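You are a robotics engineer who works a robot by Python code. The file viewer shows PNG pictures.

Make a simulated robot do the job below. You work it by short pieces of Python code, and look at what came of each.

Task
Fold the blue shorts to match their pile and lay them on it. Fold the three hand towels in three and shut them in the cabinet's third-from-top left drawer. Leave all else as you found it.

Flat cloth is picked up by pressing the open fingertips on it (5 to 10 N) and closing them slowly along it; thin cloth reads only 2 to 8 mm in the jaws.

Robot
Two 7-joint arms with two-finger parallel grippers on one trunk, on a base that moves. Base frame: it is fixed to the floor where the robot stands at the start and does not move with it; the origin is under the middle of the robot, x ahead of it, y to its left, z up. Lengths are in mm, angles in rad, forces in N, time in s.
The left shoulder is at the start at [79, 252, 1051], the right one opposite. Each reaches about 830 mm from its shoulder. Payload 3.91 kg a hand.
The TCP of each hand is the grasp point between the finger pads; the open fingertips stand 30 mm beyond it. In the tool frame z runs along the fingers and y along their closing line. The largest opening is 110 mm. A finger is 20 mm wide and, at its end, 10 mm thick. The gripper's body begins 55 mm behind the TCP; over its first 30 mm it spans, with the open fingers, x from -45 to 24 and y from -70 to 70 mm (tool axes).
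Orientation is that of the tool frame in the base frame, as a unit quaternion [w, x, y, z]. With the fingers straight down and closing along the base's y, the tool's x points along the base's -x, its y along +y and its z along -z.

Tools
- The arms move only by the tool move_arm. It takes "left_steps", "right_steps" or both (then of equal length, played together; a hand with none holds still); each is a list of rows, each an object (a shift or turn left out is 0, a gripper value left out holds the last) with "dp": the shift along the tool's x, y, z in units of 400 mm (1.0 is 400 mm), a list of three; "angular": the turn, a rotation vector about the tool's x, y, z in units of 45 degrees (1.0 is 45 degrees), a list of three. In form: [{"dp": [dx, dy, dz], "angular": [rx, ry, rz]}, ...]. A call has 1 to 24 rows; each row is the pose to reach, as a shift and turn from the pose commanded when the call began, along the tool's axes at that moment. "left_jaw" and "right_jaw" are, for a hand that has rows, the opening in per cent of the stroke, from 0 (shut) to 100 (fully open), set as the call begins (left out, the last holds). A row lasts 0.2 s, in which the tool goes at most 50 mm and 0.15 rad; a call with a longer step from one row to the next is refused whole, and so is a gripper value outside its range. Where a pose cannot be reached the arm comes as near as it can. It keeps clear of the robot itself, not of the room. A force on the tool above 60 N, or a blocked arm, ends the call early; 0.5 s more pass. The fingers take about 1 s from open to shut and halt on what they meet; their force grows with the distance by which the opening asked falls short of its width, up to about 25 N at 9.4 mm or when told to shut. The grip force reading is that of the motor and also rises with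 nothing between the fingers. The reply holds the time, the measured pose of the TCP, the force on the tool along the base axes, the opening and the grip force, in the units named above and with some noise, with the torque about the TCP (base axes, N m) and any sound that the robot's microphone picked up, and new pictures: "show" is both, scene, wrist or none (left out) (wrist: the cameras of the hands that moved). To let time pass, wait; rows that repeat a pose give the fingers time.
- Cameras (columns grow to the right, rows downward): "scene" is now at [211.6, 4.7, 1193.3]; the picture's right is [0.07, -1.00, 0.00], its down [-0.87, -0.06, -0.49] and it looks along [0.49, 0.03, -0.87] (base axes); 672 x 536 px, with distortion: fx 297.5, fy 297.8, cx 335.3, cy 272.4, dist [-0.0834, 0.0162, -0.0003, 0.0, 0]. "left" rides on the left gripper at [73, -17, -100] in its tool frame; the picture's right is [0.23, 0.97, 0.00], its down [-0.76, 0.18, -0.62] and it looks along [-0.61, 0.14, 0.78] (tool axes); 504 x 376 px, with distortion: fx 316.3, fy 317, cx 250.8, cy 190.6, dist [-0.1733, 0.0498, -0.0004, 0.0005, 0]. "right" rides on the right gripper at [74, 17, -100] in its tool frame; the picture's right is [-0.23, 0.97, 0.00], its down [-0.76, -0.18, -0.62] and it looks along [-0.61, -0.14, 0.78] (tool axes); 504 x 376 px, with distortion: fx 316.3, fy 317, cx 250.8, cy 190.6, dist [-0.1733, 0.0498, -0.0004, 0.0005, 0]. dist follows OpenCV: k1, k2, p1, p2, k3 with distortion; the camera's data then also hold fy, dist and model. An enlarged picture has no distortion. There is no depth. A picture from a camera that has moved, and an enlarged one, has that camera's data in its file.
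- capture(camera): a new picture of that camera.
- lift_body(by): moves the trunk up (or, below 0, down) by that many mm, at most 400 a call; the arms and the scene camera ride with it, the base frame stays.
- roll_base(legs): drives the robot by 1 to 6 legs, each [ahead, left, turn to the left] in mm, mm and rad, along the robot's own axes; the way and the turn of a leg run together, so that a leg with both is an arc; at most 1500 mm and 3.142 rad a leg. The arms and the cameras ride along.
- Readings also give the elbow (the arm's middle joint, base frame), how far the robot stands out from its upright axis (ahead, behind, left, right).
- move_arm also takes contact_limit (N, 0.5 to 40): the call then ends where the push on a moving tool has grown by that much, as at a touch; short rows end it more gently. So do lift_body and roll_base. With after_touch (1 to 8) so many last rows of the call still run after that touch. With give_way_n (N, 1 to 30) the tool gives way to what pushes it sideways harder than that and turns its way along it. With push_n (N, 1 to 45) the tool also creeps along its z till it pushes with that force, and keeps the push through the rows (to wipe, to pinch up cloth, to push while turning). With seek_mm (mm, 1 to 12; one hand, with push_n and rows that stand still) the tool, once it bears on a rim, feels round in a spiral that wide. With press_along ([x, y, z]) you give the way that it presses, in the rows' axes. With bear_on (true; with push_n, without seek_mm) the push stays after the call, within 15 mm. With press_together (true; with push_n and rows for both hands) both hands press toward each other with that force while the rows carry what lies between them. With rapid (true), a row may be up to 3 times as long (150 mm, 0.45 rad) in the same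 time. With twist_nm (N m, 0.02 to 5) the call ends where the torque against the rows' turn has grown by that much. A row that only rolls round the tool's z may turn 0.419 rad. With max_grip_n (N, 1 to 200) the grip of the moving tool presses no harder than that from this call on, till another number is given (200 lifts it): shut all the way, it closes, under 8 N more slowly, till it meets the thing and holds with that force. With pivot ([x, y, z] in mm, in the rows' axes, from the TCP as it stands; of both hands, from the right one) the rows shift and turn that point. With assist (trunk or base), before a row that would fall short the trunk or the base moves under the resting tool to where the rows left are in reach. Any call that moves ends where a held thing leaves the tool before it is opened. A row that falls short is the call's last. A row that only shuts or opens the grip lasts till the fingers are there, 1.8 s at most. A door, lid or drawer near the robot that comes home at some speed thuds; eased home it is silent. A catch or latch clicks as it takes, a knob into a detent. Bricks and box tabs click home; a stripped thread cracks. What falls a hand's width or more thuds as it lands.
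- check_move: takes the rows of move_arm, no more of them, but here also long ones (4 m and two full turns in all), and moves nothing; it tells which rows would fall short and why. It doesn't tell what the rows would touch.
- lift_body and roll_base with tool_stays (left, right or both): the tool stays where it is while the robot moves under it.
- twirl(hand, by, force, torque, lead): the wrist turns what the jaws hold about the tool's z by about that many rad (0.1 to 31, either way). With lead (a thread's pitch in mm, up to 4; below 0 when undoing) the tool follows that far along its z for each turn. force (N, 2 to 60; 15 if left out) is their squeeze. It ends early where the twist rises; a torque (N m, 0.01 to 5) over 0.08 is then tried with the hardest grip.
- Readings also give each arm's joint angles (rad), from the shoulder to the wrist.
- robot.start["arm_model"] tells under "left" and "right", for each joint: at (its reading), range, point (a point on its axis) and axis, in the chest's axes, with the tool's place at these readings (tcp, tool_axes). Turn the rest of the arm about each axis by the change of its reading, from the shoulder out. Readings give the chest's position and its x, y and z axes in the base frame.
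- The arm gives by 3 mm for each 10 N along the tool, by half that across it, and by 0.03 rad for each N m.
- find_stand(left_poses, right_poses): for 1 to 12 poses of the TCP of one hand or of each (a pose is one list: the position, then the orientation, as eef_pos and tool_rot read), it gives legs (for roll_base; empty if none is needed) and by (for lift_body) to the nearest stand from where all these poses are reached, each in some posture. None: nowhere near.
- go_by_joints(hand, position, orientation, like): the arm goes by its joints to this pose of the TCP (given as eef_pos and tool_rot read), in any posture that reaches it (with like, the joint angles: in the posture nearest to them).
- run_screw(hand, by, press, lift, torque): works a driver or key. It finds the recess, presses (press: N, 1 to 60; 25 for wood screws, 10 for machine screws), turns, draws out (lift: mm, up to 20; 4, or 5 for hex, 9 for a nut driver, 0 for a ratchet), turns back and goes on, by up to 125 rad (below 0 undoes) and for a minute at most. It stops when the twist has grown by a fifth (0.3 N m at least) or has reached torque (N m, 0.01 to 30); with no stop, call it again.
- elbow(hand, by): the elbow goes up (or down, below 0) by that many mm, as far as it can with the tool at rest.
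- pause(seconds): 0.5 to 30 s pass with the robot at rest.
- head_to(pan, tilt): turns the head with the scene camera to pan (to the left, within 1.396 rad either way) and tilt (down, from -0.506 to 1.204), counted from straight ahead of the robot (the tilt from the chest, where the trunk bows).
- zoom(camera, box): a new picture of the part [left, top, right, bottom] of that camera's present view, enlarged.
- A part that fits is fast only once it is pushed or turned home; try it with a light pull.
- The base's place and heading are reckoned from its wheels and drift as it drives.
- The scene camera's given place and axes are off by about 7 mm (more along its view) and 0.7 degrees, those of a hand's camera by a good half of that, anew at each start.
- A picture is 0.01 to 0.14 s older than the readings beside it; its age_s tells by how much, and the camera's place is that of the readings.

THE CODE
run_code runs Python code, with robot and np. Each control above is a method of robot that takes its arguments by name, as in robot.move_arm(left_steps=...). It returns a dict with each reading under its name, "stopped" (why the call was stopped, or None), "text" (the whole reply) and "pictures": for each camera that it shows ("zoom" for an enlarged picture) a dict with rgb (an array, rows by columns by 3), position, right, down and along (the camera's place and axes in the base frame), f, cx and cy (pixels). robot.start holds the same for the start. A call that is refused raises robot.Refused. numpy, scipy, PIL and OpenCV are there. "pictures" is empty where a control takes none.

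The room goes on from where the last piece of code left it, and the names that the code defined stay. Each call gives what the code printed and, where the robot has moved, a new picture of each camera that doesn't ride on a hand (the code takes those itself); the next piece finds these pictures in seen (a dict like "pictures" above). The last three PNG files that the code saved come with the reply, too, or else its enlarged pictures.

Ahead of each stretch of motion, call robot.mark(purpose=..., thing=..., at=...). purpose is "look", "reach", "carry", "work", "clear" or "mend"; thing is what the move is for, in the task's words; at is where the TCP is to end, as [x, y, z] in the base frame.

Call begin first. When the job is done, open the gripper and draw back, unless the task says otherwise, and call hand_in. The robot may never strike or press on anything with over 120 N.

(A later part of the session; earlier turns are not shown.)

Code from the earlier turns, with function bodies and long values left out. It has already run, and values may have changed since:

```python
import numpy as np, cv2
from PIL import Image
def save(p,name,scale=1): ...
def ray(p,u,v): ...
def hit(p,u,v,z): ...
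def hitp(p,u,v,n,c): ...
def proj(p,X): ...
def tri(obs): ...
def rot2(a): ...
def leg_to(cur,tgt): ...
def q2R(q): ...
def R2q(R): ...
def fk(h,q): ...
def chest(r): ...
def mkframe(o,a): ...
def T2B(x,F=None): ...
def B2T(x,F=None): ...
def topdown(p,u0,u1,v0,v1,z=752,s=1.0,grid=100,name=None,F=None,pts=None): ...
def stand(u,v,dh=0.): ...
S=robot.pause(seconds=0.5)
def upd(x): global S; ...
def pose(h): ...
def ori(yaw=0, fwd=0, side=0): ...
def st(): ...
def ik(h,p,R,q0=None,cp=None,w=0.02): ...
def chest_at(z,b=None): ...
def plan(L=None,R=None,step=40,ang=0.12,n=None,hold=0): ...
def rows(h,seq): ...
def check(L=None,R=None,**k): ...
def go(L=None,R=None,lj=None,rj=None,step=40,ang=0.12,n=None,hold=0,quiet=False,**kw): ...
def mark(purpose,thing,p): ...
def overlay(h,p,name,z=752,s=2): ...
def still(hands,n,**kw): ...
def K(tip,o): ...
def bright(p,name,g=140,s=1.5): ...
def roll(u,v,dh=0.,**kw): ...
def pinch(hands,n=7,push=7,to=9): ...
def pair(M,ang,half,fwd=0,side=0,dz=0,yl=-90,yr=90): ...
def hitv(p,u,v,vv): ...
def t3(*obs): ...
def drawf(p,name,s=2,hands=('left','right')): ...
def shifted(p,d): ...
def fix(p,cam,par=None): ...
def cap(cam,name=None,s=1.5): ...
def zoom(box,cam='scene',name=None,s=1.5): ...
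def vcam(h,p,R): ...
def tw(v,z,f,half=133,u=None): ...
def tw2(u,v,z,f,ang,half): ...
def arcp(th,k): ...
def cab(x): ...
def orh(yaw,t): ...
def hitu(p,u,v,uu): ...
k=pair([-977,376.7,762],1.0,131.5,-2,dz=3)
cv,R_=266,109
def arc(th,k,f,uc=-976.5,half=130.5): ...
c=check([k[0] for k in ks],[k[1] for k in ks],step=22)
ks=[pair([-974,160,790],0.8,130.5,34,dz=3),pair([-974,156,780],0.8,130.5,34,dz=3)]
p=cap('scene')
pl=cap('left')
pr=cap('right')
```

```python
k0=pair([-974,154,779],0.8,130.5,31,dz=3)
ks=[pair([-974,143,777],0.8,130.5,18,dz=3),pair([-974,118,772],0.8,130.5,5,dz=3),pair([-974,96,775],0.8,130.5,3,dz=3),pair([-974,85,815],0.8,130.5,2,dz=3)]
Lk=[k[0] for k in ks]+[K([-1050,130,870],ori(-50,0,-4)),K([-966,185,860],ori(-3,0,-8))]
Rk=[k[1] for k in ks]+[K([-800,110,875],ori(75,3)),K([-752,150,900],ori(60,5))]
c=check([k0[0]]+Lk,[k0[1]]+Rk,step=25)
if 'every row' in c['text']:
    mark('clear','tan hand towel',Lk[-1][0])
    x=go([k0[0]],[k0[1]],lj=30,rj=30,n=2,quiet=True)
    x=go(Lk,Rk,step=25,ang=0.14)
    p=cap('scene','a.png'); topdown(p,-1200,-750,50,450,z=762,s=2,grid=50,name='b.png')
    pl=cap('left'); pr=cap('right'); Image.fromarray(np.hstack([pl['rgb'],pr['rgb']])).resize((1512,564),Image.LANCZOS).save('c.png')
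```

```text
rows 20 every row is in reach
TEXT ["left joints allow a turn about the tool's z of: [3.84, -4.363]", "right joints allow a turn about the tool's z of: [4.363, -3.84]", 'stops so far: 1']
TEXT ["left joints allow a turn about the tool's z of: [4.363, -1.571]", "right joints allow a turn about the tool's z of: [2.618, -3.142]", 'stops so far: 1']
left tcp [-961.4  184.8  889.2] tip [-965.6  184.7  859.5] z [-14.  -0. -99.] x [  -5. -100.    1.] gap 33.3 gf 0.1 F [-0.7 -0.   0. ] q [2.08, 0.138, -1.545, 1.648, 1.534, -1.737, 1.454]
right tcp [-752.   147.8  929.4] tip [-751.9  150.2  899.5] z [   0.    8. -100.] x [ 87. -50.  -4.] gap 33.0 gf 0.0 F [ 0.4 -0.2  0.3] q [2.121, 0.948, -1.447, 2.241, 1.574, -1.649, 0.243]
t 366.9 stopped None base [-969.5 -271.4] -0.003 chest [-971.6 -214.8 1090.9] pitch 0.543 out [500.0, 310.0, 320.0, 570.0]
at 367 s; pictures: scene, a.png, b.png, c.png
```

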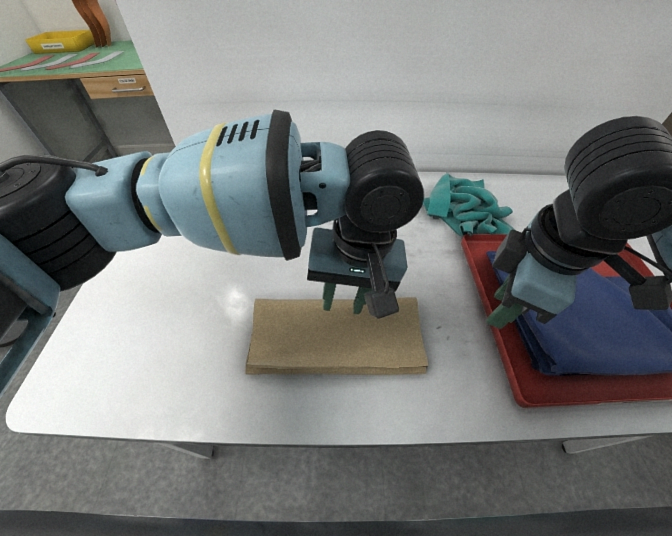

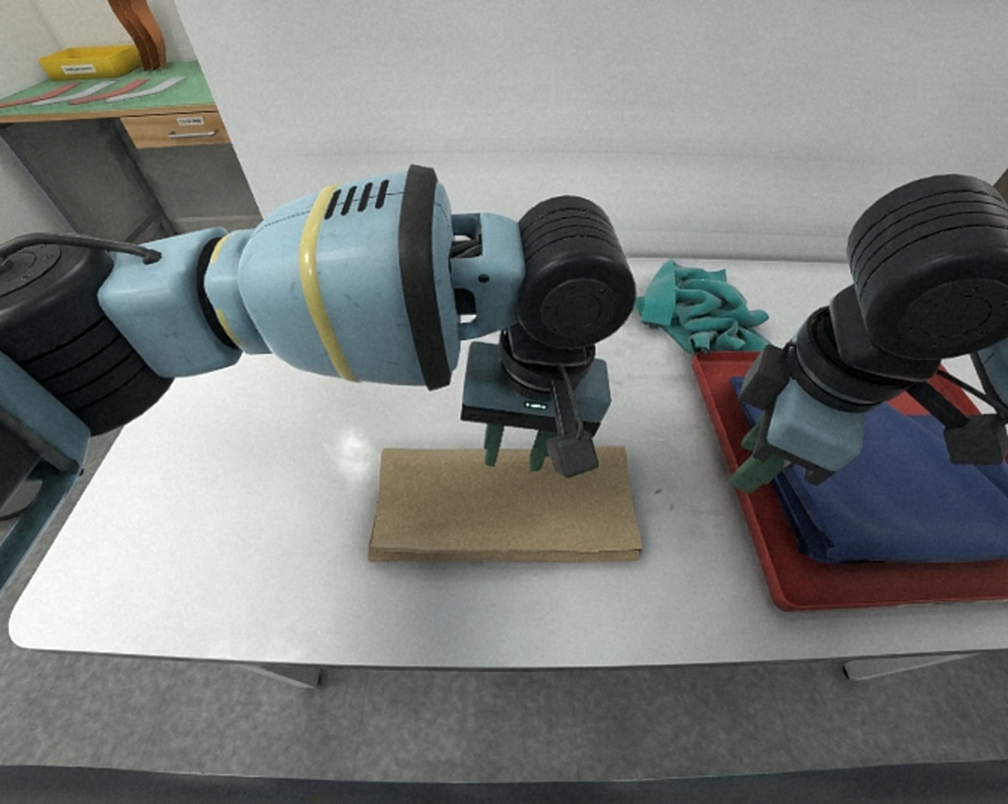

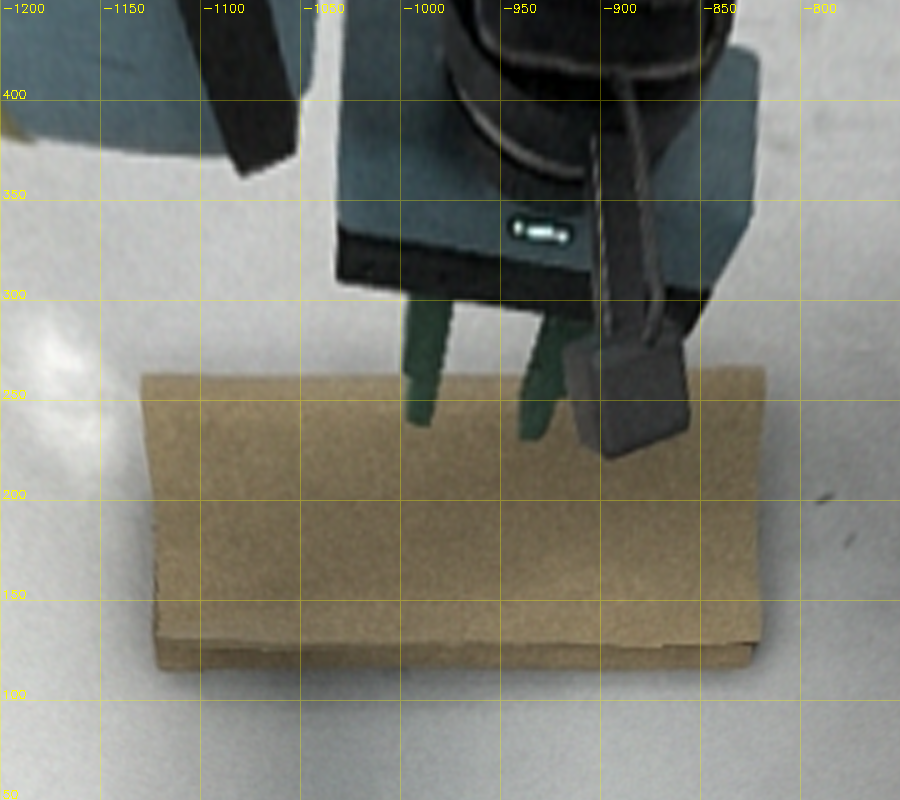

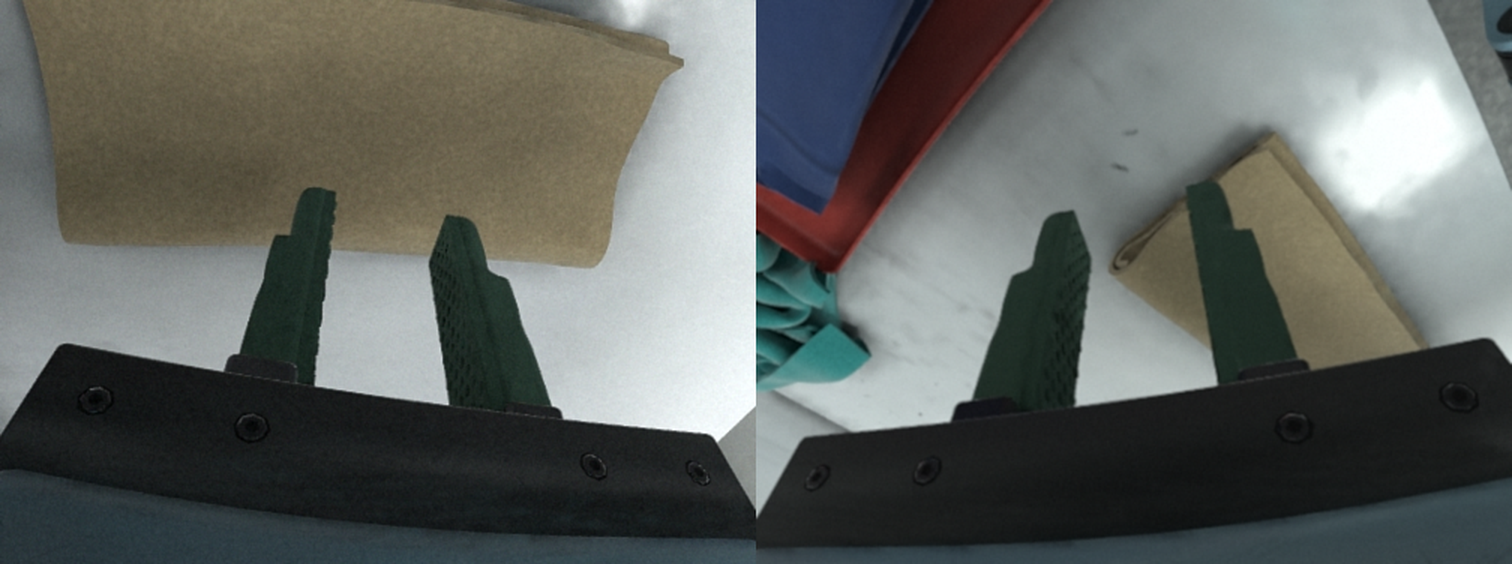

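```python
zr=zoom([215,70,375,210],'right'); bright(zr,'a.png',190,1.6)
pr=cap('right'); p=cap('scene')
# crease corner triangulation
print(t3((p,626/1.5,447/1.5),(pr,(1112-756)/1.5,268/1.5)))
print(t3((p,640/1.5,559/1.5),(pr,(1272-756)/1.5,133/1.5)))
```

```text
(array([-820.7,  250.8,  776.9]), [2.9, 2.9])
(array([-821.1,  118. ,  754.1]), [1.9, 1.9])
at 367 s; pictures: a.png
```

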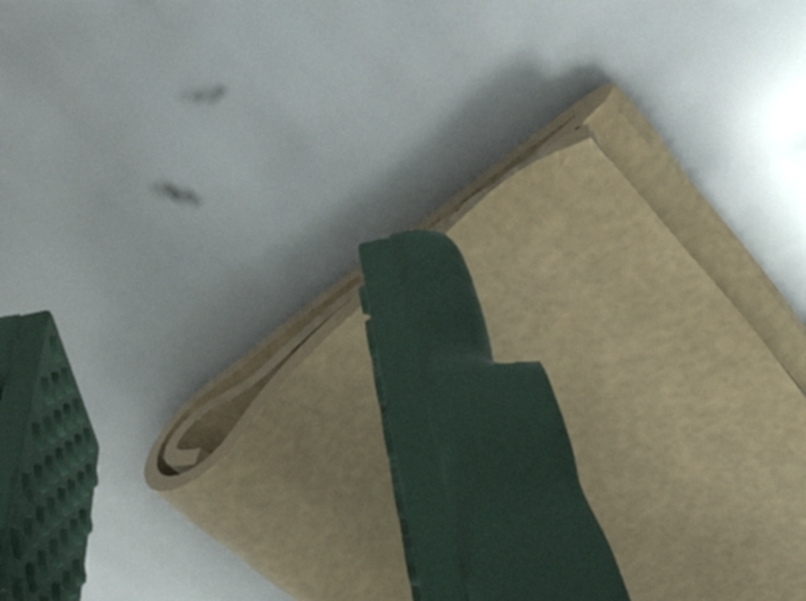

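```python
mark('reach','tan hand towel',[-835,186,795])
x=roll(-843,-271.5,0)
x=go([K([-838,186,805],ori(-3,0,-8))],None,lj=46,step=30)
pl=cap('left'); overlay('left',pl,'a.png',760,2)
topdown(pl,-950,-750,80,300,z=760,s=3.5,grid=25,name='b.png');
```

```text
TEXT ['stops so far: 1']
TEXT ["left joints allow a turn about the tool's z of: [4.363, -1.571]", 'stops so far: 1']
left tcp [-832.8  186.   834.5] tip [-837.   186.   804.8] z [-14.  -0. -99.] x [  -5. -100.    1.] gap 50.3 gf 0.0 F [-0.2 -0.4 -0.3] q [1.993, 0.138, -1.604, 1.628, 1.44, -1.669, 1.436]
right tcp [-621.8  148.   929.7] tip [-621.6  150.5  899.8] z [   0.    8. -100.] x [ 87. -49.  -4.] gap 33.0 gf 0.0 F [ 0.5 -0.1  0.4] q [2.121, 0.948, -1.447, 2.241, 1.574, -1.651, 0.241]
t 369.6 stopped None base [-838.4 -272.5] 0.006 chest [-840.4 -215.1 1091.1] pitch 0.543 out [500.0, 310.0, 320.0, 570.0]
at 370 s; pictures: scene, a.png, b.png
```

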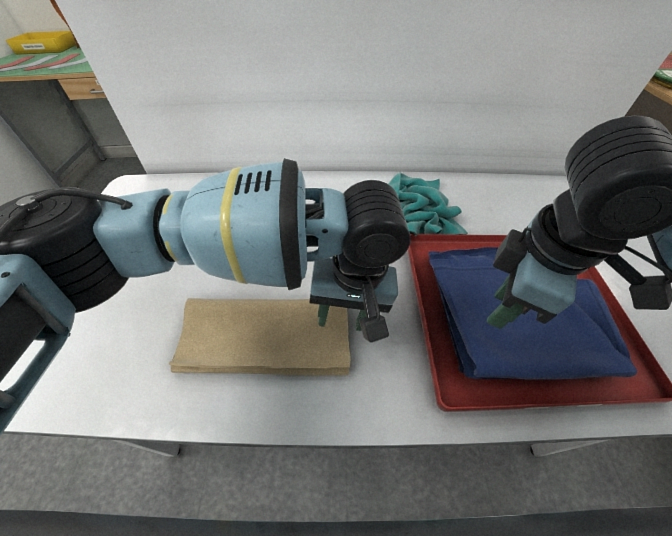

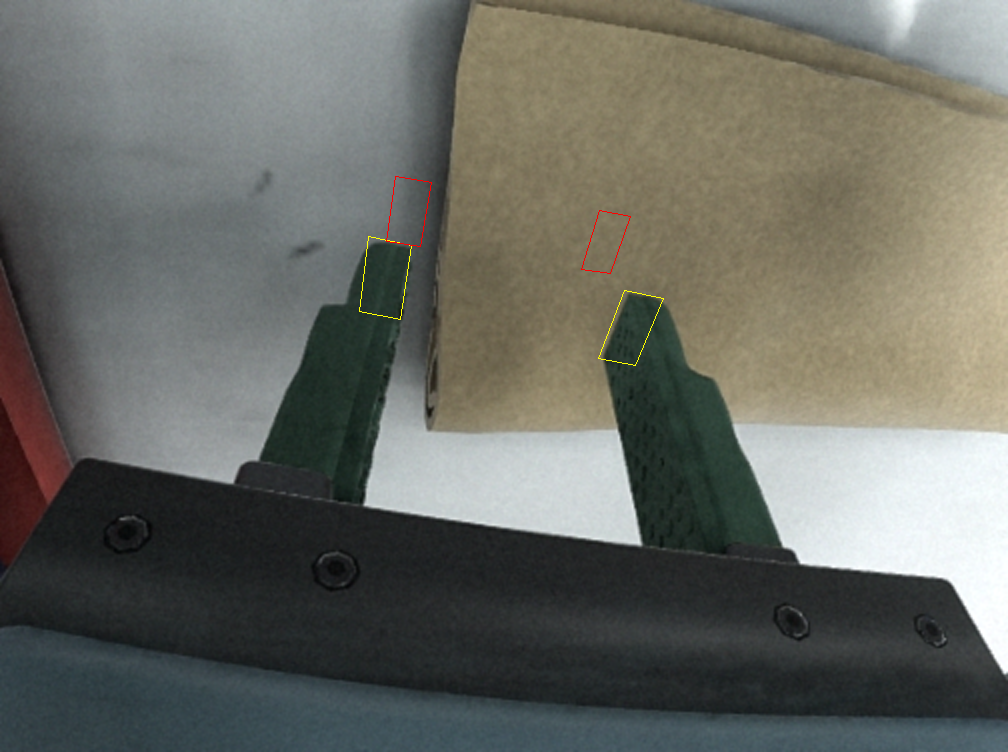

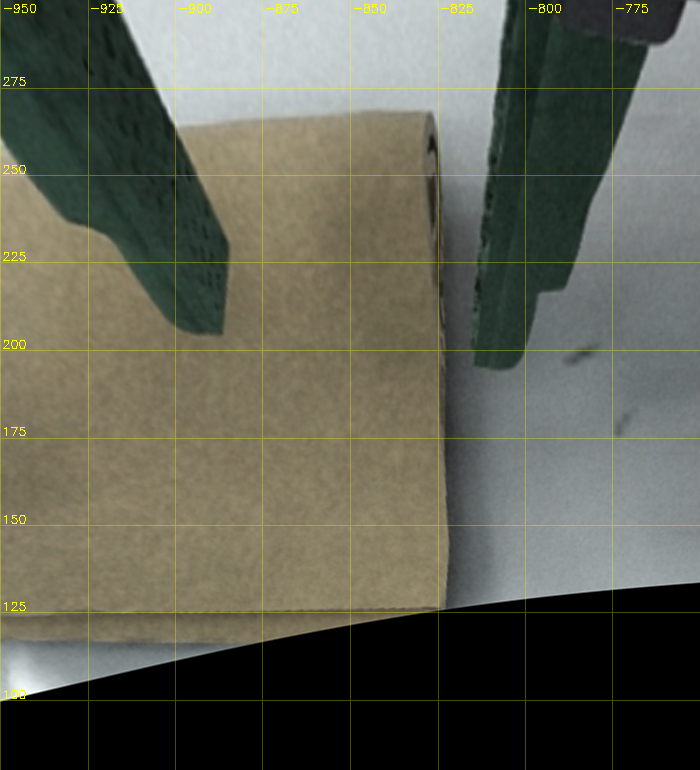

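```python
x=go([K([-840,186,768],ori(-2,0,-8))],None,step=20,quiet=True)
still(['left'],6,push_n=8); st()
pinch(['left'],n=3,push=8); st()
pl=cap('left','a.png',2); z=zoom([290,270,390,390],'scene','b.png',1.3)
```

```text
TEXT ["left joints allow a turn about the tool's z of: [4.363, -1.745]", 'stops so far: 1']
TEXT ['stops so far: 1']
left tcp [-837.4  186.3  784. ] tip [-841.5  186.5  754.3] z [-14.   1. -99.] x [  -3. -100.   -0.] gap 50.5 gf 0.1 F [-0.  -0.9  7. ] q [1.923, 0.145, -1.672, 1.606, 1.358, -1.588, 1.445]
right tcp [-621.7  147.7  929.7] tip [-621.6  150.2  899.8] z [   0.    8. -100.] x [ 87. -49.  -4.] gap 33.0 gf 0.0 F [ 0.6 -0.2  0.2] q [2.121, 0.948, -1.447, 2.241, 1.574, -1.651, 0.241]
t 372.0 stopped None base [-838.4 -272.5] 0.006 chest [-840.3 -215.4 1090.9] pitch 0.542 out [500.0, 310.0, 320.0, 570.0]
TEXT ['stops so far: 1']
slow [(19.6, 4.8)] 375.4
TEXT ['stops so far: 1']
full [(13.8, 24.3)] 376.6
left tcp [-838.3  186.7  786.5] tip [-842.5  186.9  756.8] z [-14.   1. -99.] x [  -3. -100.   -0.] gap 13.8 gf 24.3 F [-1.7  0.5 11.1] q [1.923, 0.147, -1.663, 1.607, 1.358, -1.597, 1.445]
right tcp [-621.9  147.6  929.8] tip [-621.8  150.   899.9] z [   0.    8. -100.] x [ 87. -49.  -4.] gap 33.0 gf 0.1 F [ 0.3 -0.1  0.2] q [2.121, 0.948, -1.447, 2.241, 1.574, -1.651, 0.241]
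t 376.6 stopped None base [-838.4 -272.5] 0.006 chest [-840.5 -215.6 1090.9] pitch 0.542 out [500.0, 310.0, 320.0, 570.0]
at 377 s; pictures: scene, a.png, b.png
```

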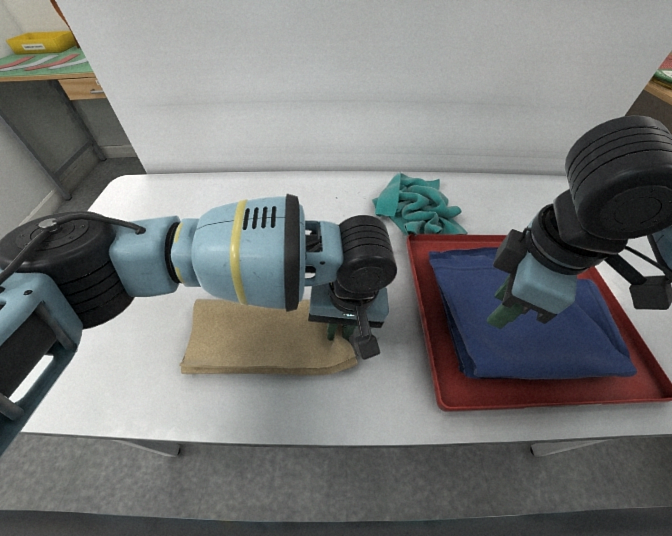

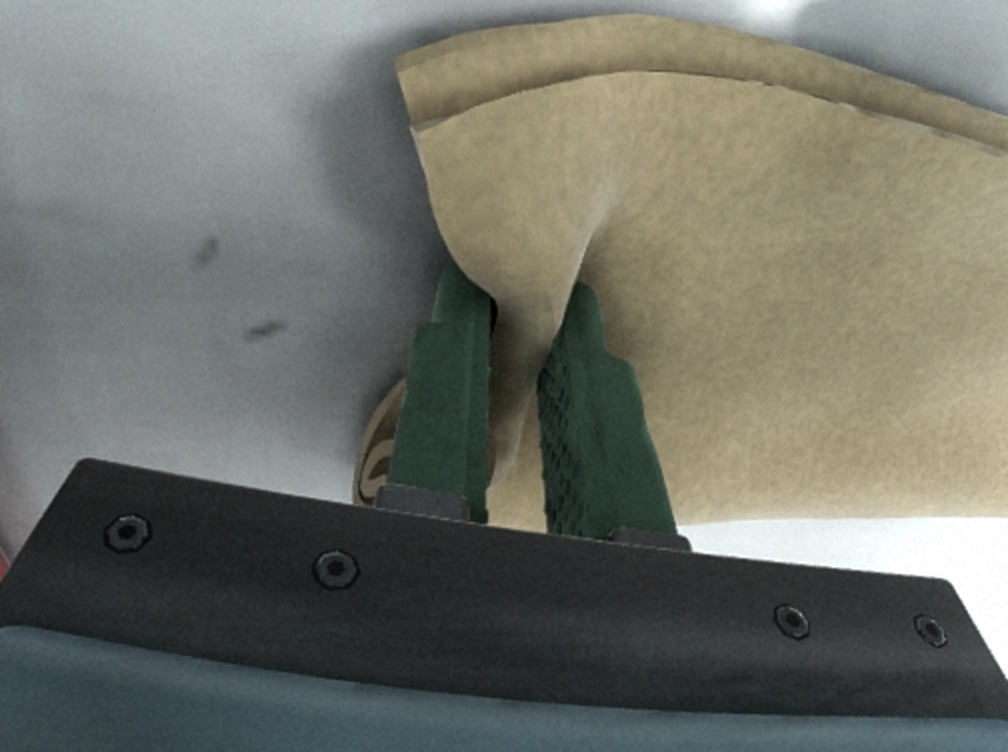

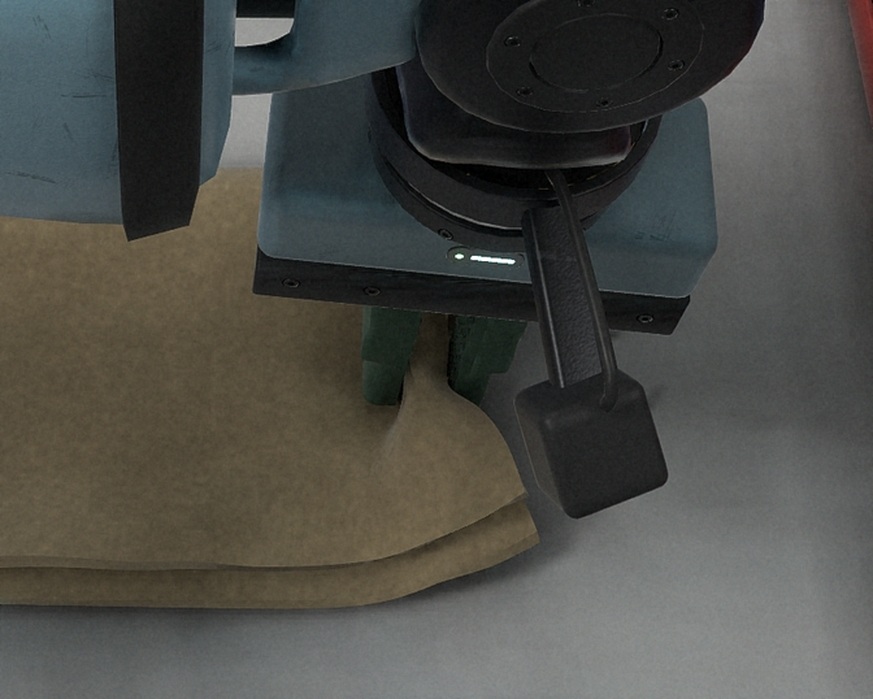

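```python
Lk=[K([-853,187,800],ori(-2,0,-8)),K([-900,194,915],ori(-3,6,-5)),K([-960,208,1030],ori(-3,14,-2)),K([-993,217,1125],ori(-3,22,0))]
c=check(Lk,None,step=30)
if 'every row' in c['text']:
    mark('carry','tan hand towel',Lk[-1][0])
    x=go(Lk,None,step=30)
    p=cap('scene','a.png',1.5); pl=cap('left','b.png',1.5); pr=cap('right','c.png',1.5)
```

```text
rows 14 every row is in reach
TEXT ["left joints allow a turn about the tool's z of: [4.189, -1.745]", 'stops so far: 1']
off target left [-0.1  0.6 -4.8] 0.008
left tcp [-993.1  206.4 1148. ] tip [-993.1  217.4 1120.1] z [  0.  37. -93.] x [ -5. -93. -37.] gap 11.9 gf 24.0 F [-0.8 -0.2 -0.8] q [2.571, 0.639, -1.353, 1.88, 1.717, -1.803, 1.21]
right tcp [-621.7  148.1  929.4] tip [-621.6  150.6  899.5] z [   0.    8. -100.] x [ 87. -49.  -4.] gap 33.0 gf 0.2 F [ 0.6 -0.1  0.3] q [2.122, 0.948, -1.445, 2.241, 1.576, -1.651, 0.241]
t 379.9 stopped None base [-838.4 -272.5] 0.006 chest [-839.9 -214.7 1090.4] pitch 0.544 out [500.0, 310.0, 490.0, 570.0]
at 381 s; pictures: scene, a.png, b.png, c.png
```

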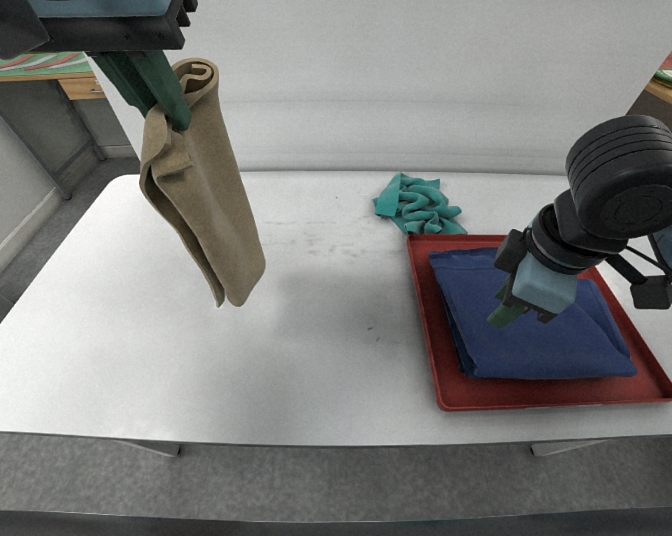

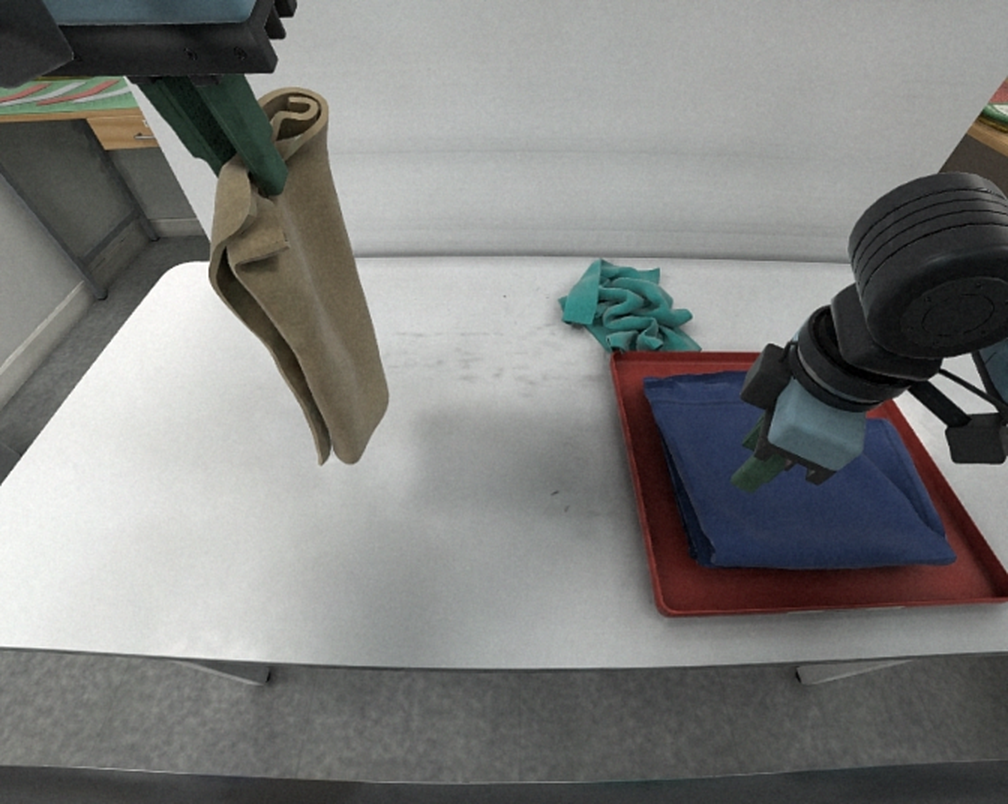

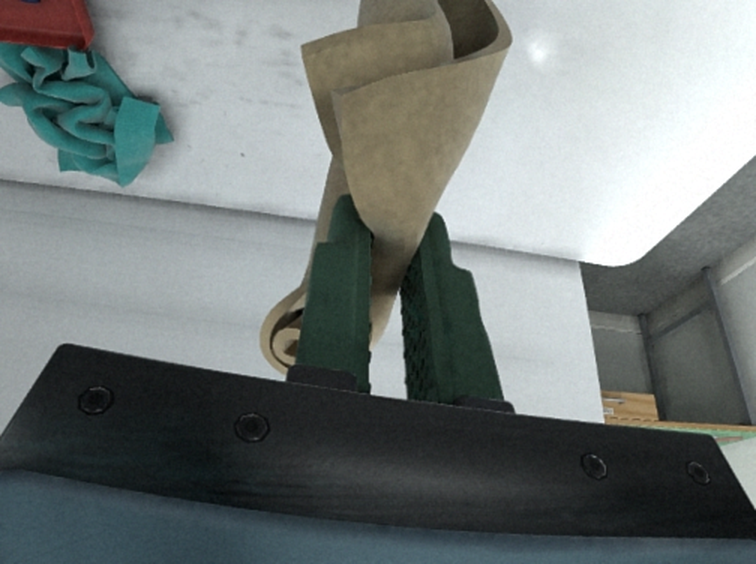

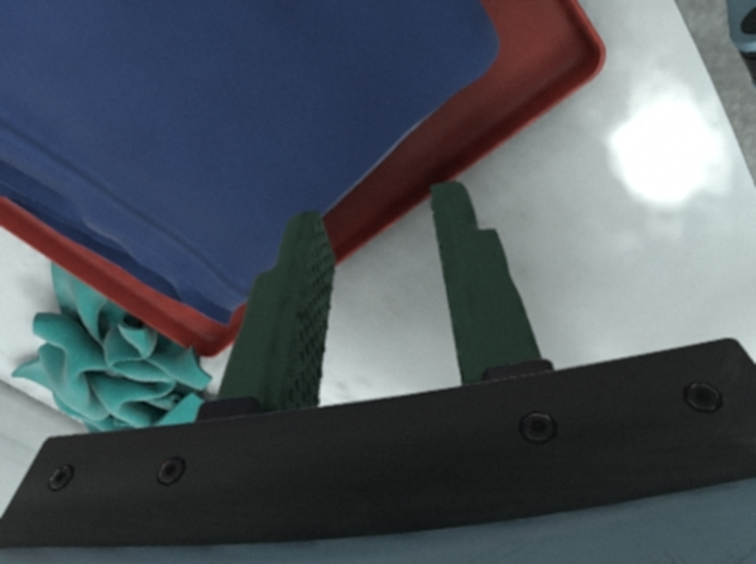

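```python
mark('carry','tan hand towel',[585,-230,1148])
b=S['robot x, y, heading']; w1=stand(-250,-378,0); w2=stand(100,-385,-np.pi/2)
legs=[leg_to(b,w1),leg_to(w1,w2)]; print(legs)
x=upd(robot.roll_base(legs=legs)); print(x['stopped'],[l for l in x['text'].split('\n') if not l.startswith(('t:','left','right','trunk travel','robot x','stands out','chest ','head pan'))])
upd(robot.head_to(pan=0.6,tilt=1.0)); st()
p=cap('scene','a.png',1.5); pl=cap('left','b.png',1.5)
```

```text
[[-107.313970731476, -588.0233985815564, -0.006203673205103399], [269.3915700453247, -280.3871443328891, -1.5707963267948966]]
None ['stops so far: 1', 'cut short: leg 2']
left tcp [ 601.1 -265.8 1148.2] tip [ 612.1 -266.3 1120.3] z [ 37.  -2. -93.] x [-92.  10. -37.] gap 11.2 gf 21.7 F [-0.3  0.6 -1. ] q [2.571, 0.639, -1.353, 1.881, 1.716, -1.803, 1.211]
right tcp [ 525.6 -634.2  929.5] tip [ 528.  -634.5  899.6] z [   8.   -1. -100.] x [-53. -84.  -4.] gap 33.0 gf 0.0 F [ 0.  -0.7  0.1] q [2.122, 0.948, -1.445, 2.241, 1.576, -1.651, 0.241]
t 392.1 stopped None base [ 115.1 -394.4] -1.612 chest [ 173.2 -399.  1090.3] pitch 0.543 out [500.0, 310.0, 490.0, 570.0]
at 392 s; pictures: scene, a.png, b.png
```

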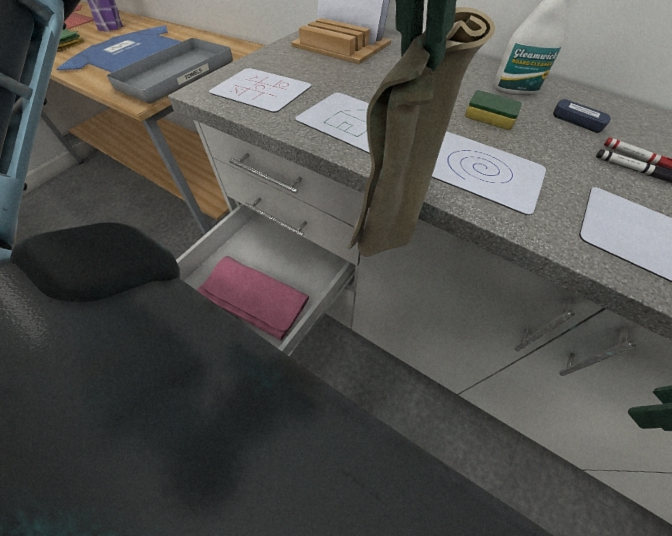

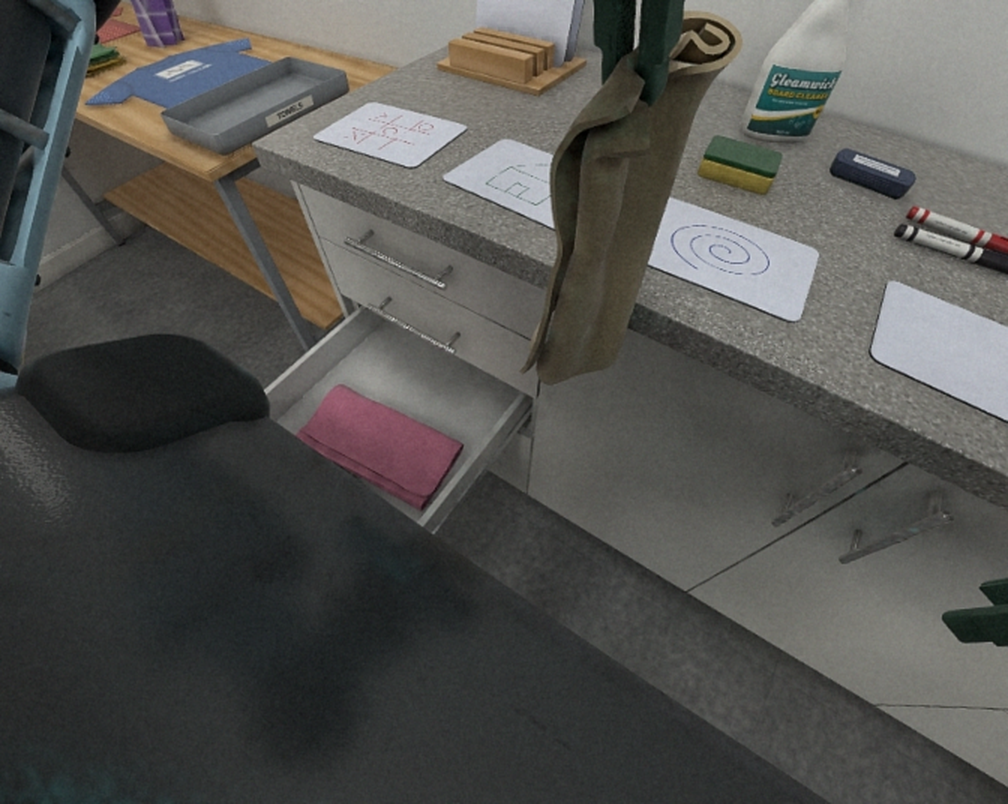

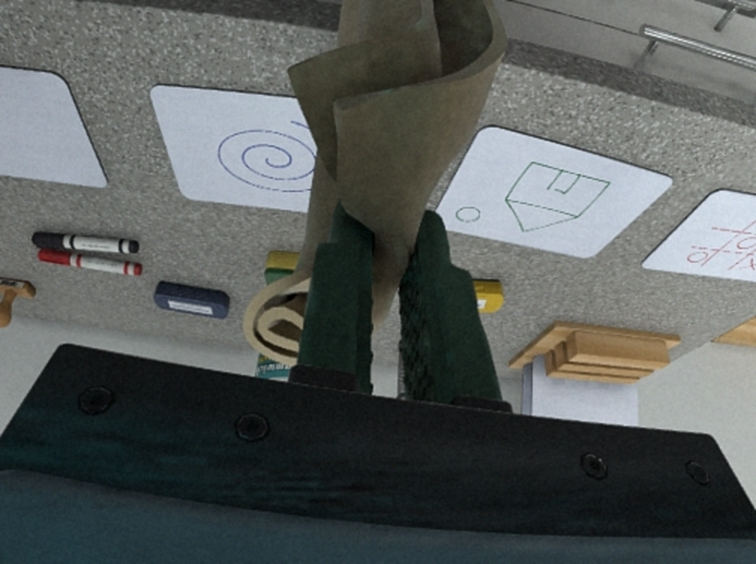

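```python
print(x['text'])
z=zoom([170,170,390,380],'scene'); bright(z,'a.png',200,1.6)
topdown(p,380,760,-220,330,z=495,s=1.6,grid=50,name='b.png')
for nm,q,zz in [('h2 far',(370,306),654),('h2 near',(455,350),654),('counter corner',(252,143),913),('counter edge',(640,290),913),('counter edge2',(1000,450),913),('wall R back',(527,395),555),('wall R front',(420,522),555),('wall L back',(362,305),555),('wall L front',(270,390),555)]:
    print(nm,B2T(hit(p,q[0]/1.5,q[1]/1.5,zz)))
```

```text
t: 390.6
left_eef_pos: [385.2, -45.9, 1148.0]
left_tool_rot: [0.187, 0.139, 0.972, -0.018]
left_wrist_force: [0.0, 0.9, -0.7]
left_ft_torque: [-0.08, 0.0, 0.01]
left_finger_gap: 11.2
left_finger_force: 22.3
left_joint angles: [2.571, 0.641, -1.353, 1.881, 1.716, -1.803, 1.211]
left_elbow: [300.0, 256.0, 1210.9]
right_eef_pos: [242.4, -393.8, 929.7]
right_tool_rot: [0.032, -0.398, 0.917, -0.026]
right_wrist_force: [-0.2, -0.8, 0.0]
right_ft_torque: [0.11, -0.04, 0.02]
right_finger_gap: 33.0
right_finger_force: 0.1
right_joint angles: [2.122, 0.948, -1.445, 2.241, 1.576, -1.651, 0.241]
right_elbow: [53.9, -643.1, 1084.9]
trunk travel left (down, up): [-344.0, 171.0]
robot x, y, heading: [-116.3, -82.7, -0.228]
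stands out: [500.0, 310.0, 490.0, 570.0]
chest position: [-60.0, -97.3, 1090.4]
chest axes: [[0.8333, -0.1961, -0.5168], [0.2287, 0.9735, -0.0006], [0.5033, -0.1177, 0.8561]]
head pan, tilt: [0.002, 0.902]
stops so far: 1
cut short: leg 2
h2 far [698.1 169.8 654. ]
h2 near [693.2 -27.4 654. ]
counter corner [701.5 336.9 913. ]
counter edge [ 691.7 -294.3  913. ]
counter edge2 [ 681.2 -641.2  913. ]
wall R back [ 739.6 -146.4  555. ]
wall R front [ 441.9 -127.2  555. ]
wall L back [757.7 279.  555. ]
wall L front [491.5 275.9 555. ]
at 392 s; pictures: a.png, b.png
```

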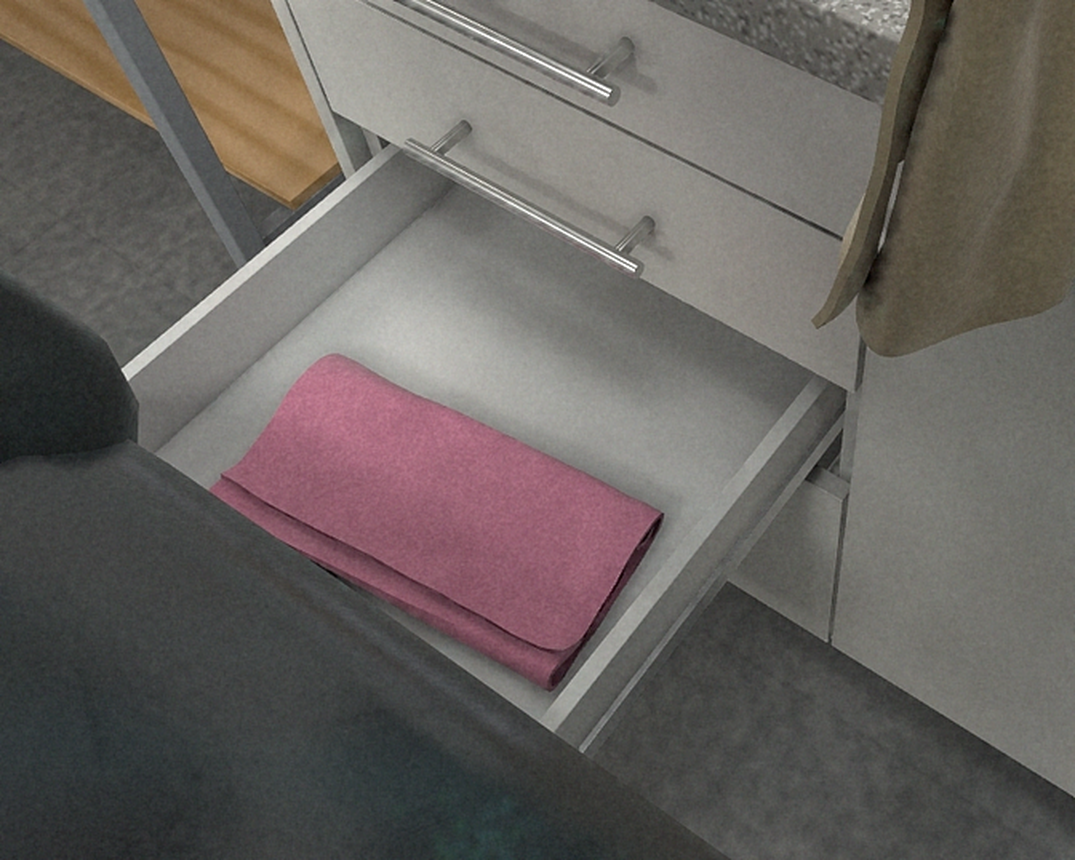

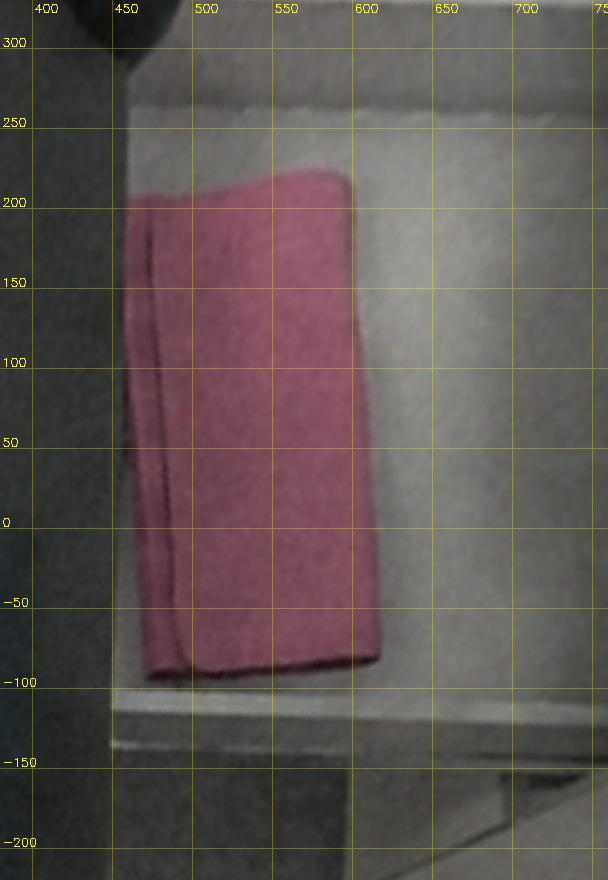

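```python
for q in [(545,383),(612,368),(522,372)]: print(hitv(p,q[0]/1.5,q[1]/1.5,-266))
L1=[K([575,-100,1060],ori(-92,0,15)),K([548,100,935],ori(-90,5,4)),K([535,227,820],ori(-88,8))]
L2=[K([533,227,772],ori(-87,10)),K([535,197,735],ori(-87,12)),K([541,67,620],ori(-87,16)),K([547,-40,530],ori(-87,10)),K([548,-43,510],ori(-87,5))]
c=check(L1+L2,None,step=35)
if 'every row' in c['text']:
    mark('carry','tan hand towel',L2[-1][0])
    x=go(L1,None,step=30)
    p=cap('scene','a.png',1.5); pl=cap('left','b.png',1.5)
    z=zoom([150,130,400,380],'scene'); bright(z,'c.png',200,1.5)
```

```text
[ 538.4 -266.   904.4]
[ 820.  -266.   628.4]
[ 493.3 -266.   969. ]
rows 30 every row is in reach
TEXT ["left joints allow a turn about the tool's z of: [2.967, -2.793]", 'stops so far: 1']
left tcp [534.6 223.  849.2] tip [534.5 227.2 819.5] z [ -0.  14. -99.] x [-100.   -3.   -0.] gap 11.1 gf 22.5 F [-0.4  0.3 -0.9] q [1.955, 1.623, -1.543, 1.641, 1.428, -1.449, 0.112]
right tcp [ 525.6 -634.2  929.5] tip [ 528.  -634.5  899.6] z [   8.   -1. -100.] x [-53. -84.  -4.] gap 33.0 gf 0.0 F [-0.2 -0.7  0.2] q [2.124, 0.948, -1.443, 2.241, 1.578, -1.653, 0.241]
t 396.7 stopped None base [ 115.1 -394.4] -1.612 chest [ 173.4 -398.8 1090. ] pitch 0.544 out [480.0, 310.0, 680.0, 570.0]
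at 398 s; pictures: scene, a.png, b.png, c.png
```

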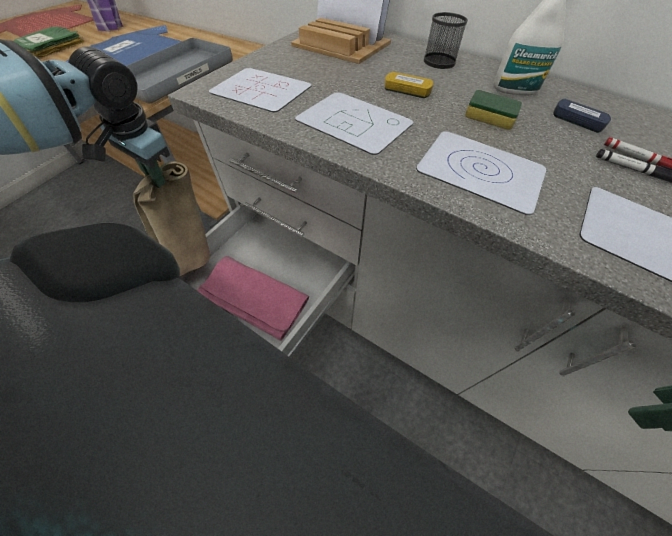

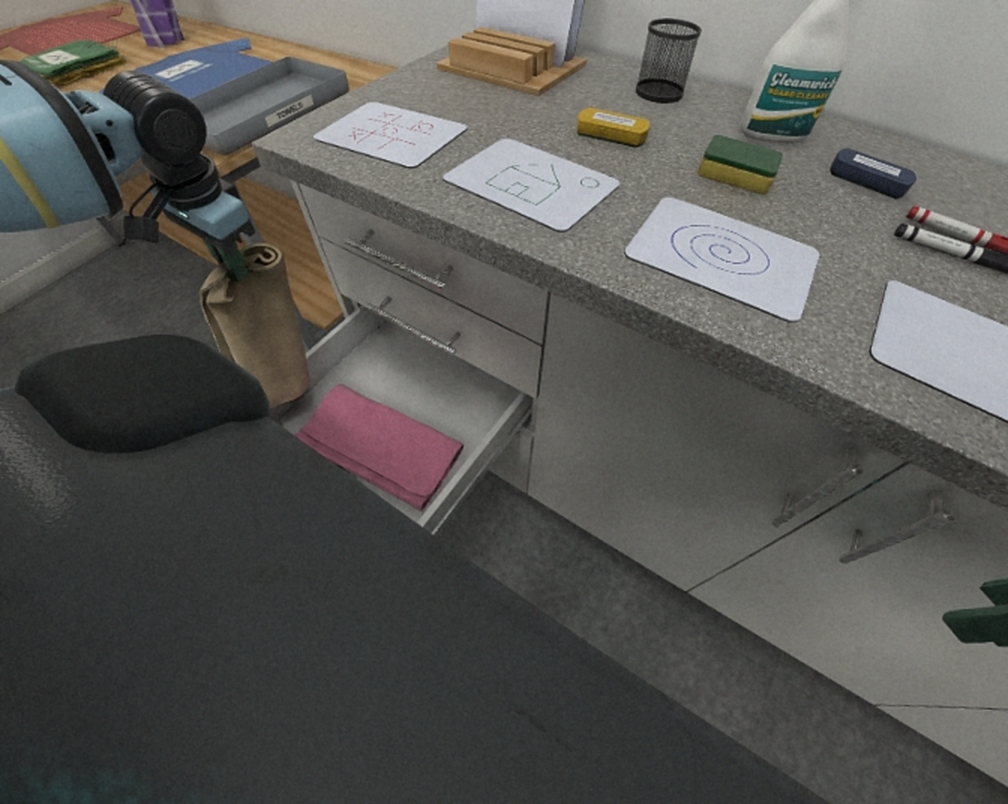

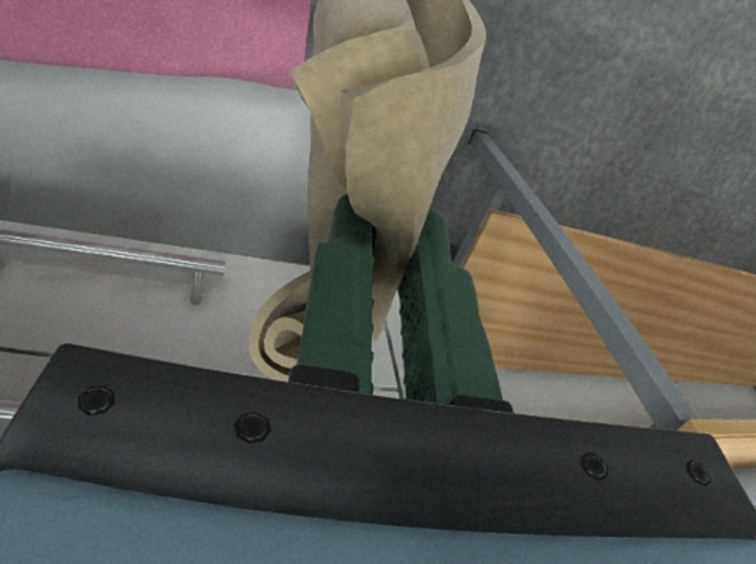

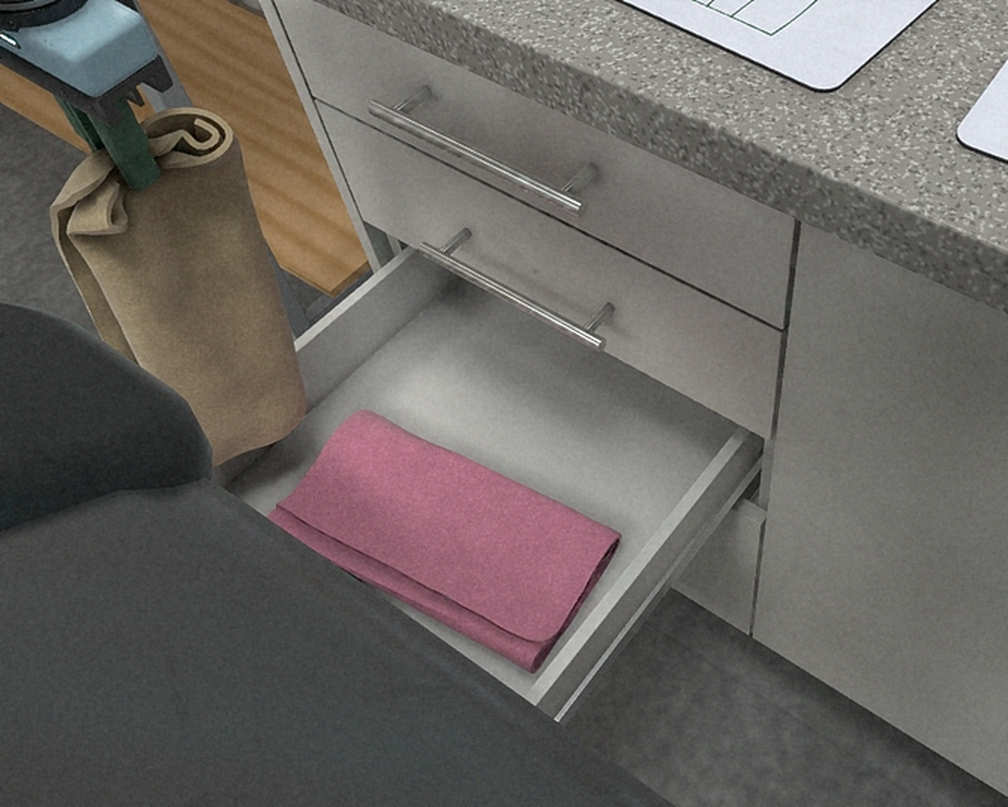

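```python
for vv in (215,227,240): print(vv,hitv(z,300/1.5,422/1.5,vv),hitv(z,222/1.5,460/1.5,vv))
for zz in (490,500,510): print(zz,B2T(hit(z,365/1.5,412/1.5,zz)),B2T(hit(z,620/1.5,538/1.5,zz)),B2T(hit(z,535/1.5,668/1.5,zz-15)))
print(t3((z,424/1.5,244/1.5),(pl,223/1.5,268/1.5)))
for zz in (490,500,510): print(zz,[B2T(hit(pl,a/1.5,b/1.5,zz)) for a,b in ((10,62),(200,77),(295,88))])
```

```text
215 [536.1 215.  546. ] [461.6 215.  578.1]
227 [540.7 227.  531.9] [464.7 227.  564.6]
240 [545.8 240.  516.5] [468.1 240.  549.9]
490 [597.8 216.1 490. ] [615.  -83.2 490. ] [478.5 -88.1 475. ]
500 [594.  208.3 500. ] [610.9 -87.  500. ] [476.3 -91.7 485. ]
510 [590.1 200.4 510. ] [606.8 -90.8 510. ] [474.1 -95.4 495. ]
(array([690.6, 166.1, 658.1]), [5.9, 5.9])
490 [array([609.2, -59. , 490. ]), array([596.3, 115. , 490. ]), array([590.7, 202.9, 490. ])]
500 [array([605.9, -53.6, 500. ]), array([593.4, 116.6, 500. ]), array([587.9, 202.6, 500. ])]
510 [array([602.7, -48.1, 510. ]), array([590.4, 118.2, 510. ]), array([585.1, 202.3, 510. ])]
at 398 s; pictures: none, as the robot has not moved
```

```python
x=go([K([540,224,800],ori(-88,8,12))],None,step=20,ang=0.07,hold=2)
z=zoom([150,130,400,380],'scene'); bright(z,'c.png',200,1.5); pl=cap('left','b.png',1.5)
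```

```text
TEXT ["left joints allow a turn about the tool's z of: [3.142, -2.793]", 'stops so far: 1']
left tcp [533.8 220.2 829. ] tip [540.  224.3 799.9] z [ 21.  14. -97.] x [-98.  -2. -21.] gap 11.1 gf 22.6 F [-0.2  0.6 -0.8] q [1.909, 1.728, -1.595, 1.758, 1.393, -1.147, 0.162]
right tcp [ 525.6 -634.2  929.5] tip [ 528.  -634.5  899.6] z [   8.   -1. -100.] x [-53. -84.  -4.] gap 33.0 gf 0.1 F [-0.1 -0.7  0.3] q [2.124, 0.948, -1.443, 2.241, 1.578, -1.653, 0.241]
t 400.0 stopped None base [ 115.1 -394.4] -1.612 chest [ 173.5 -398.8 1090. ] pitch 0.544 out [480.0, 310.0, 680.0, 570.0]
at 401 s; pictures: scene, c.png, b.png
```

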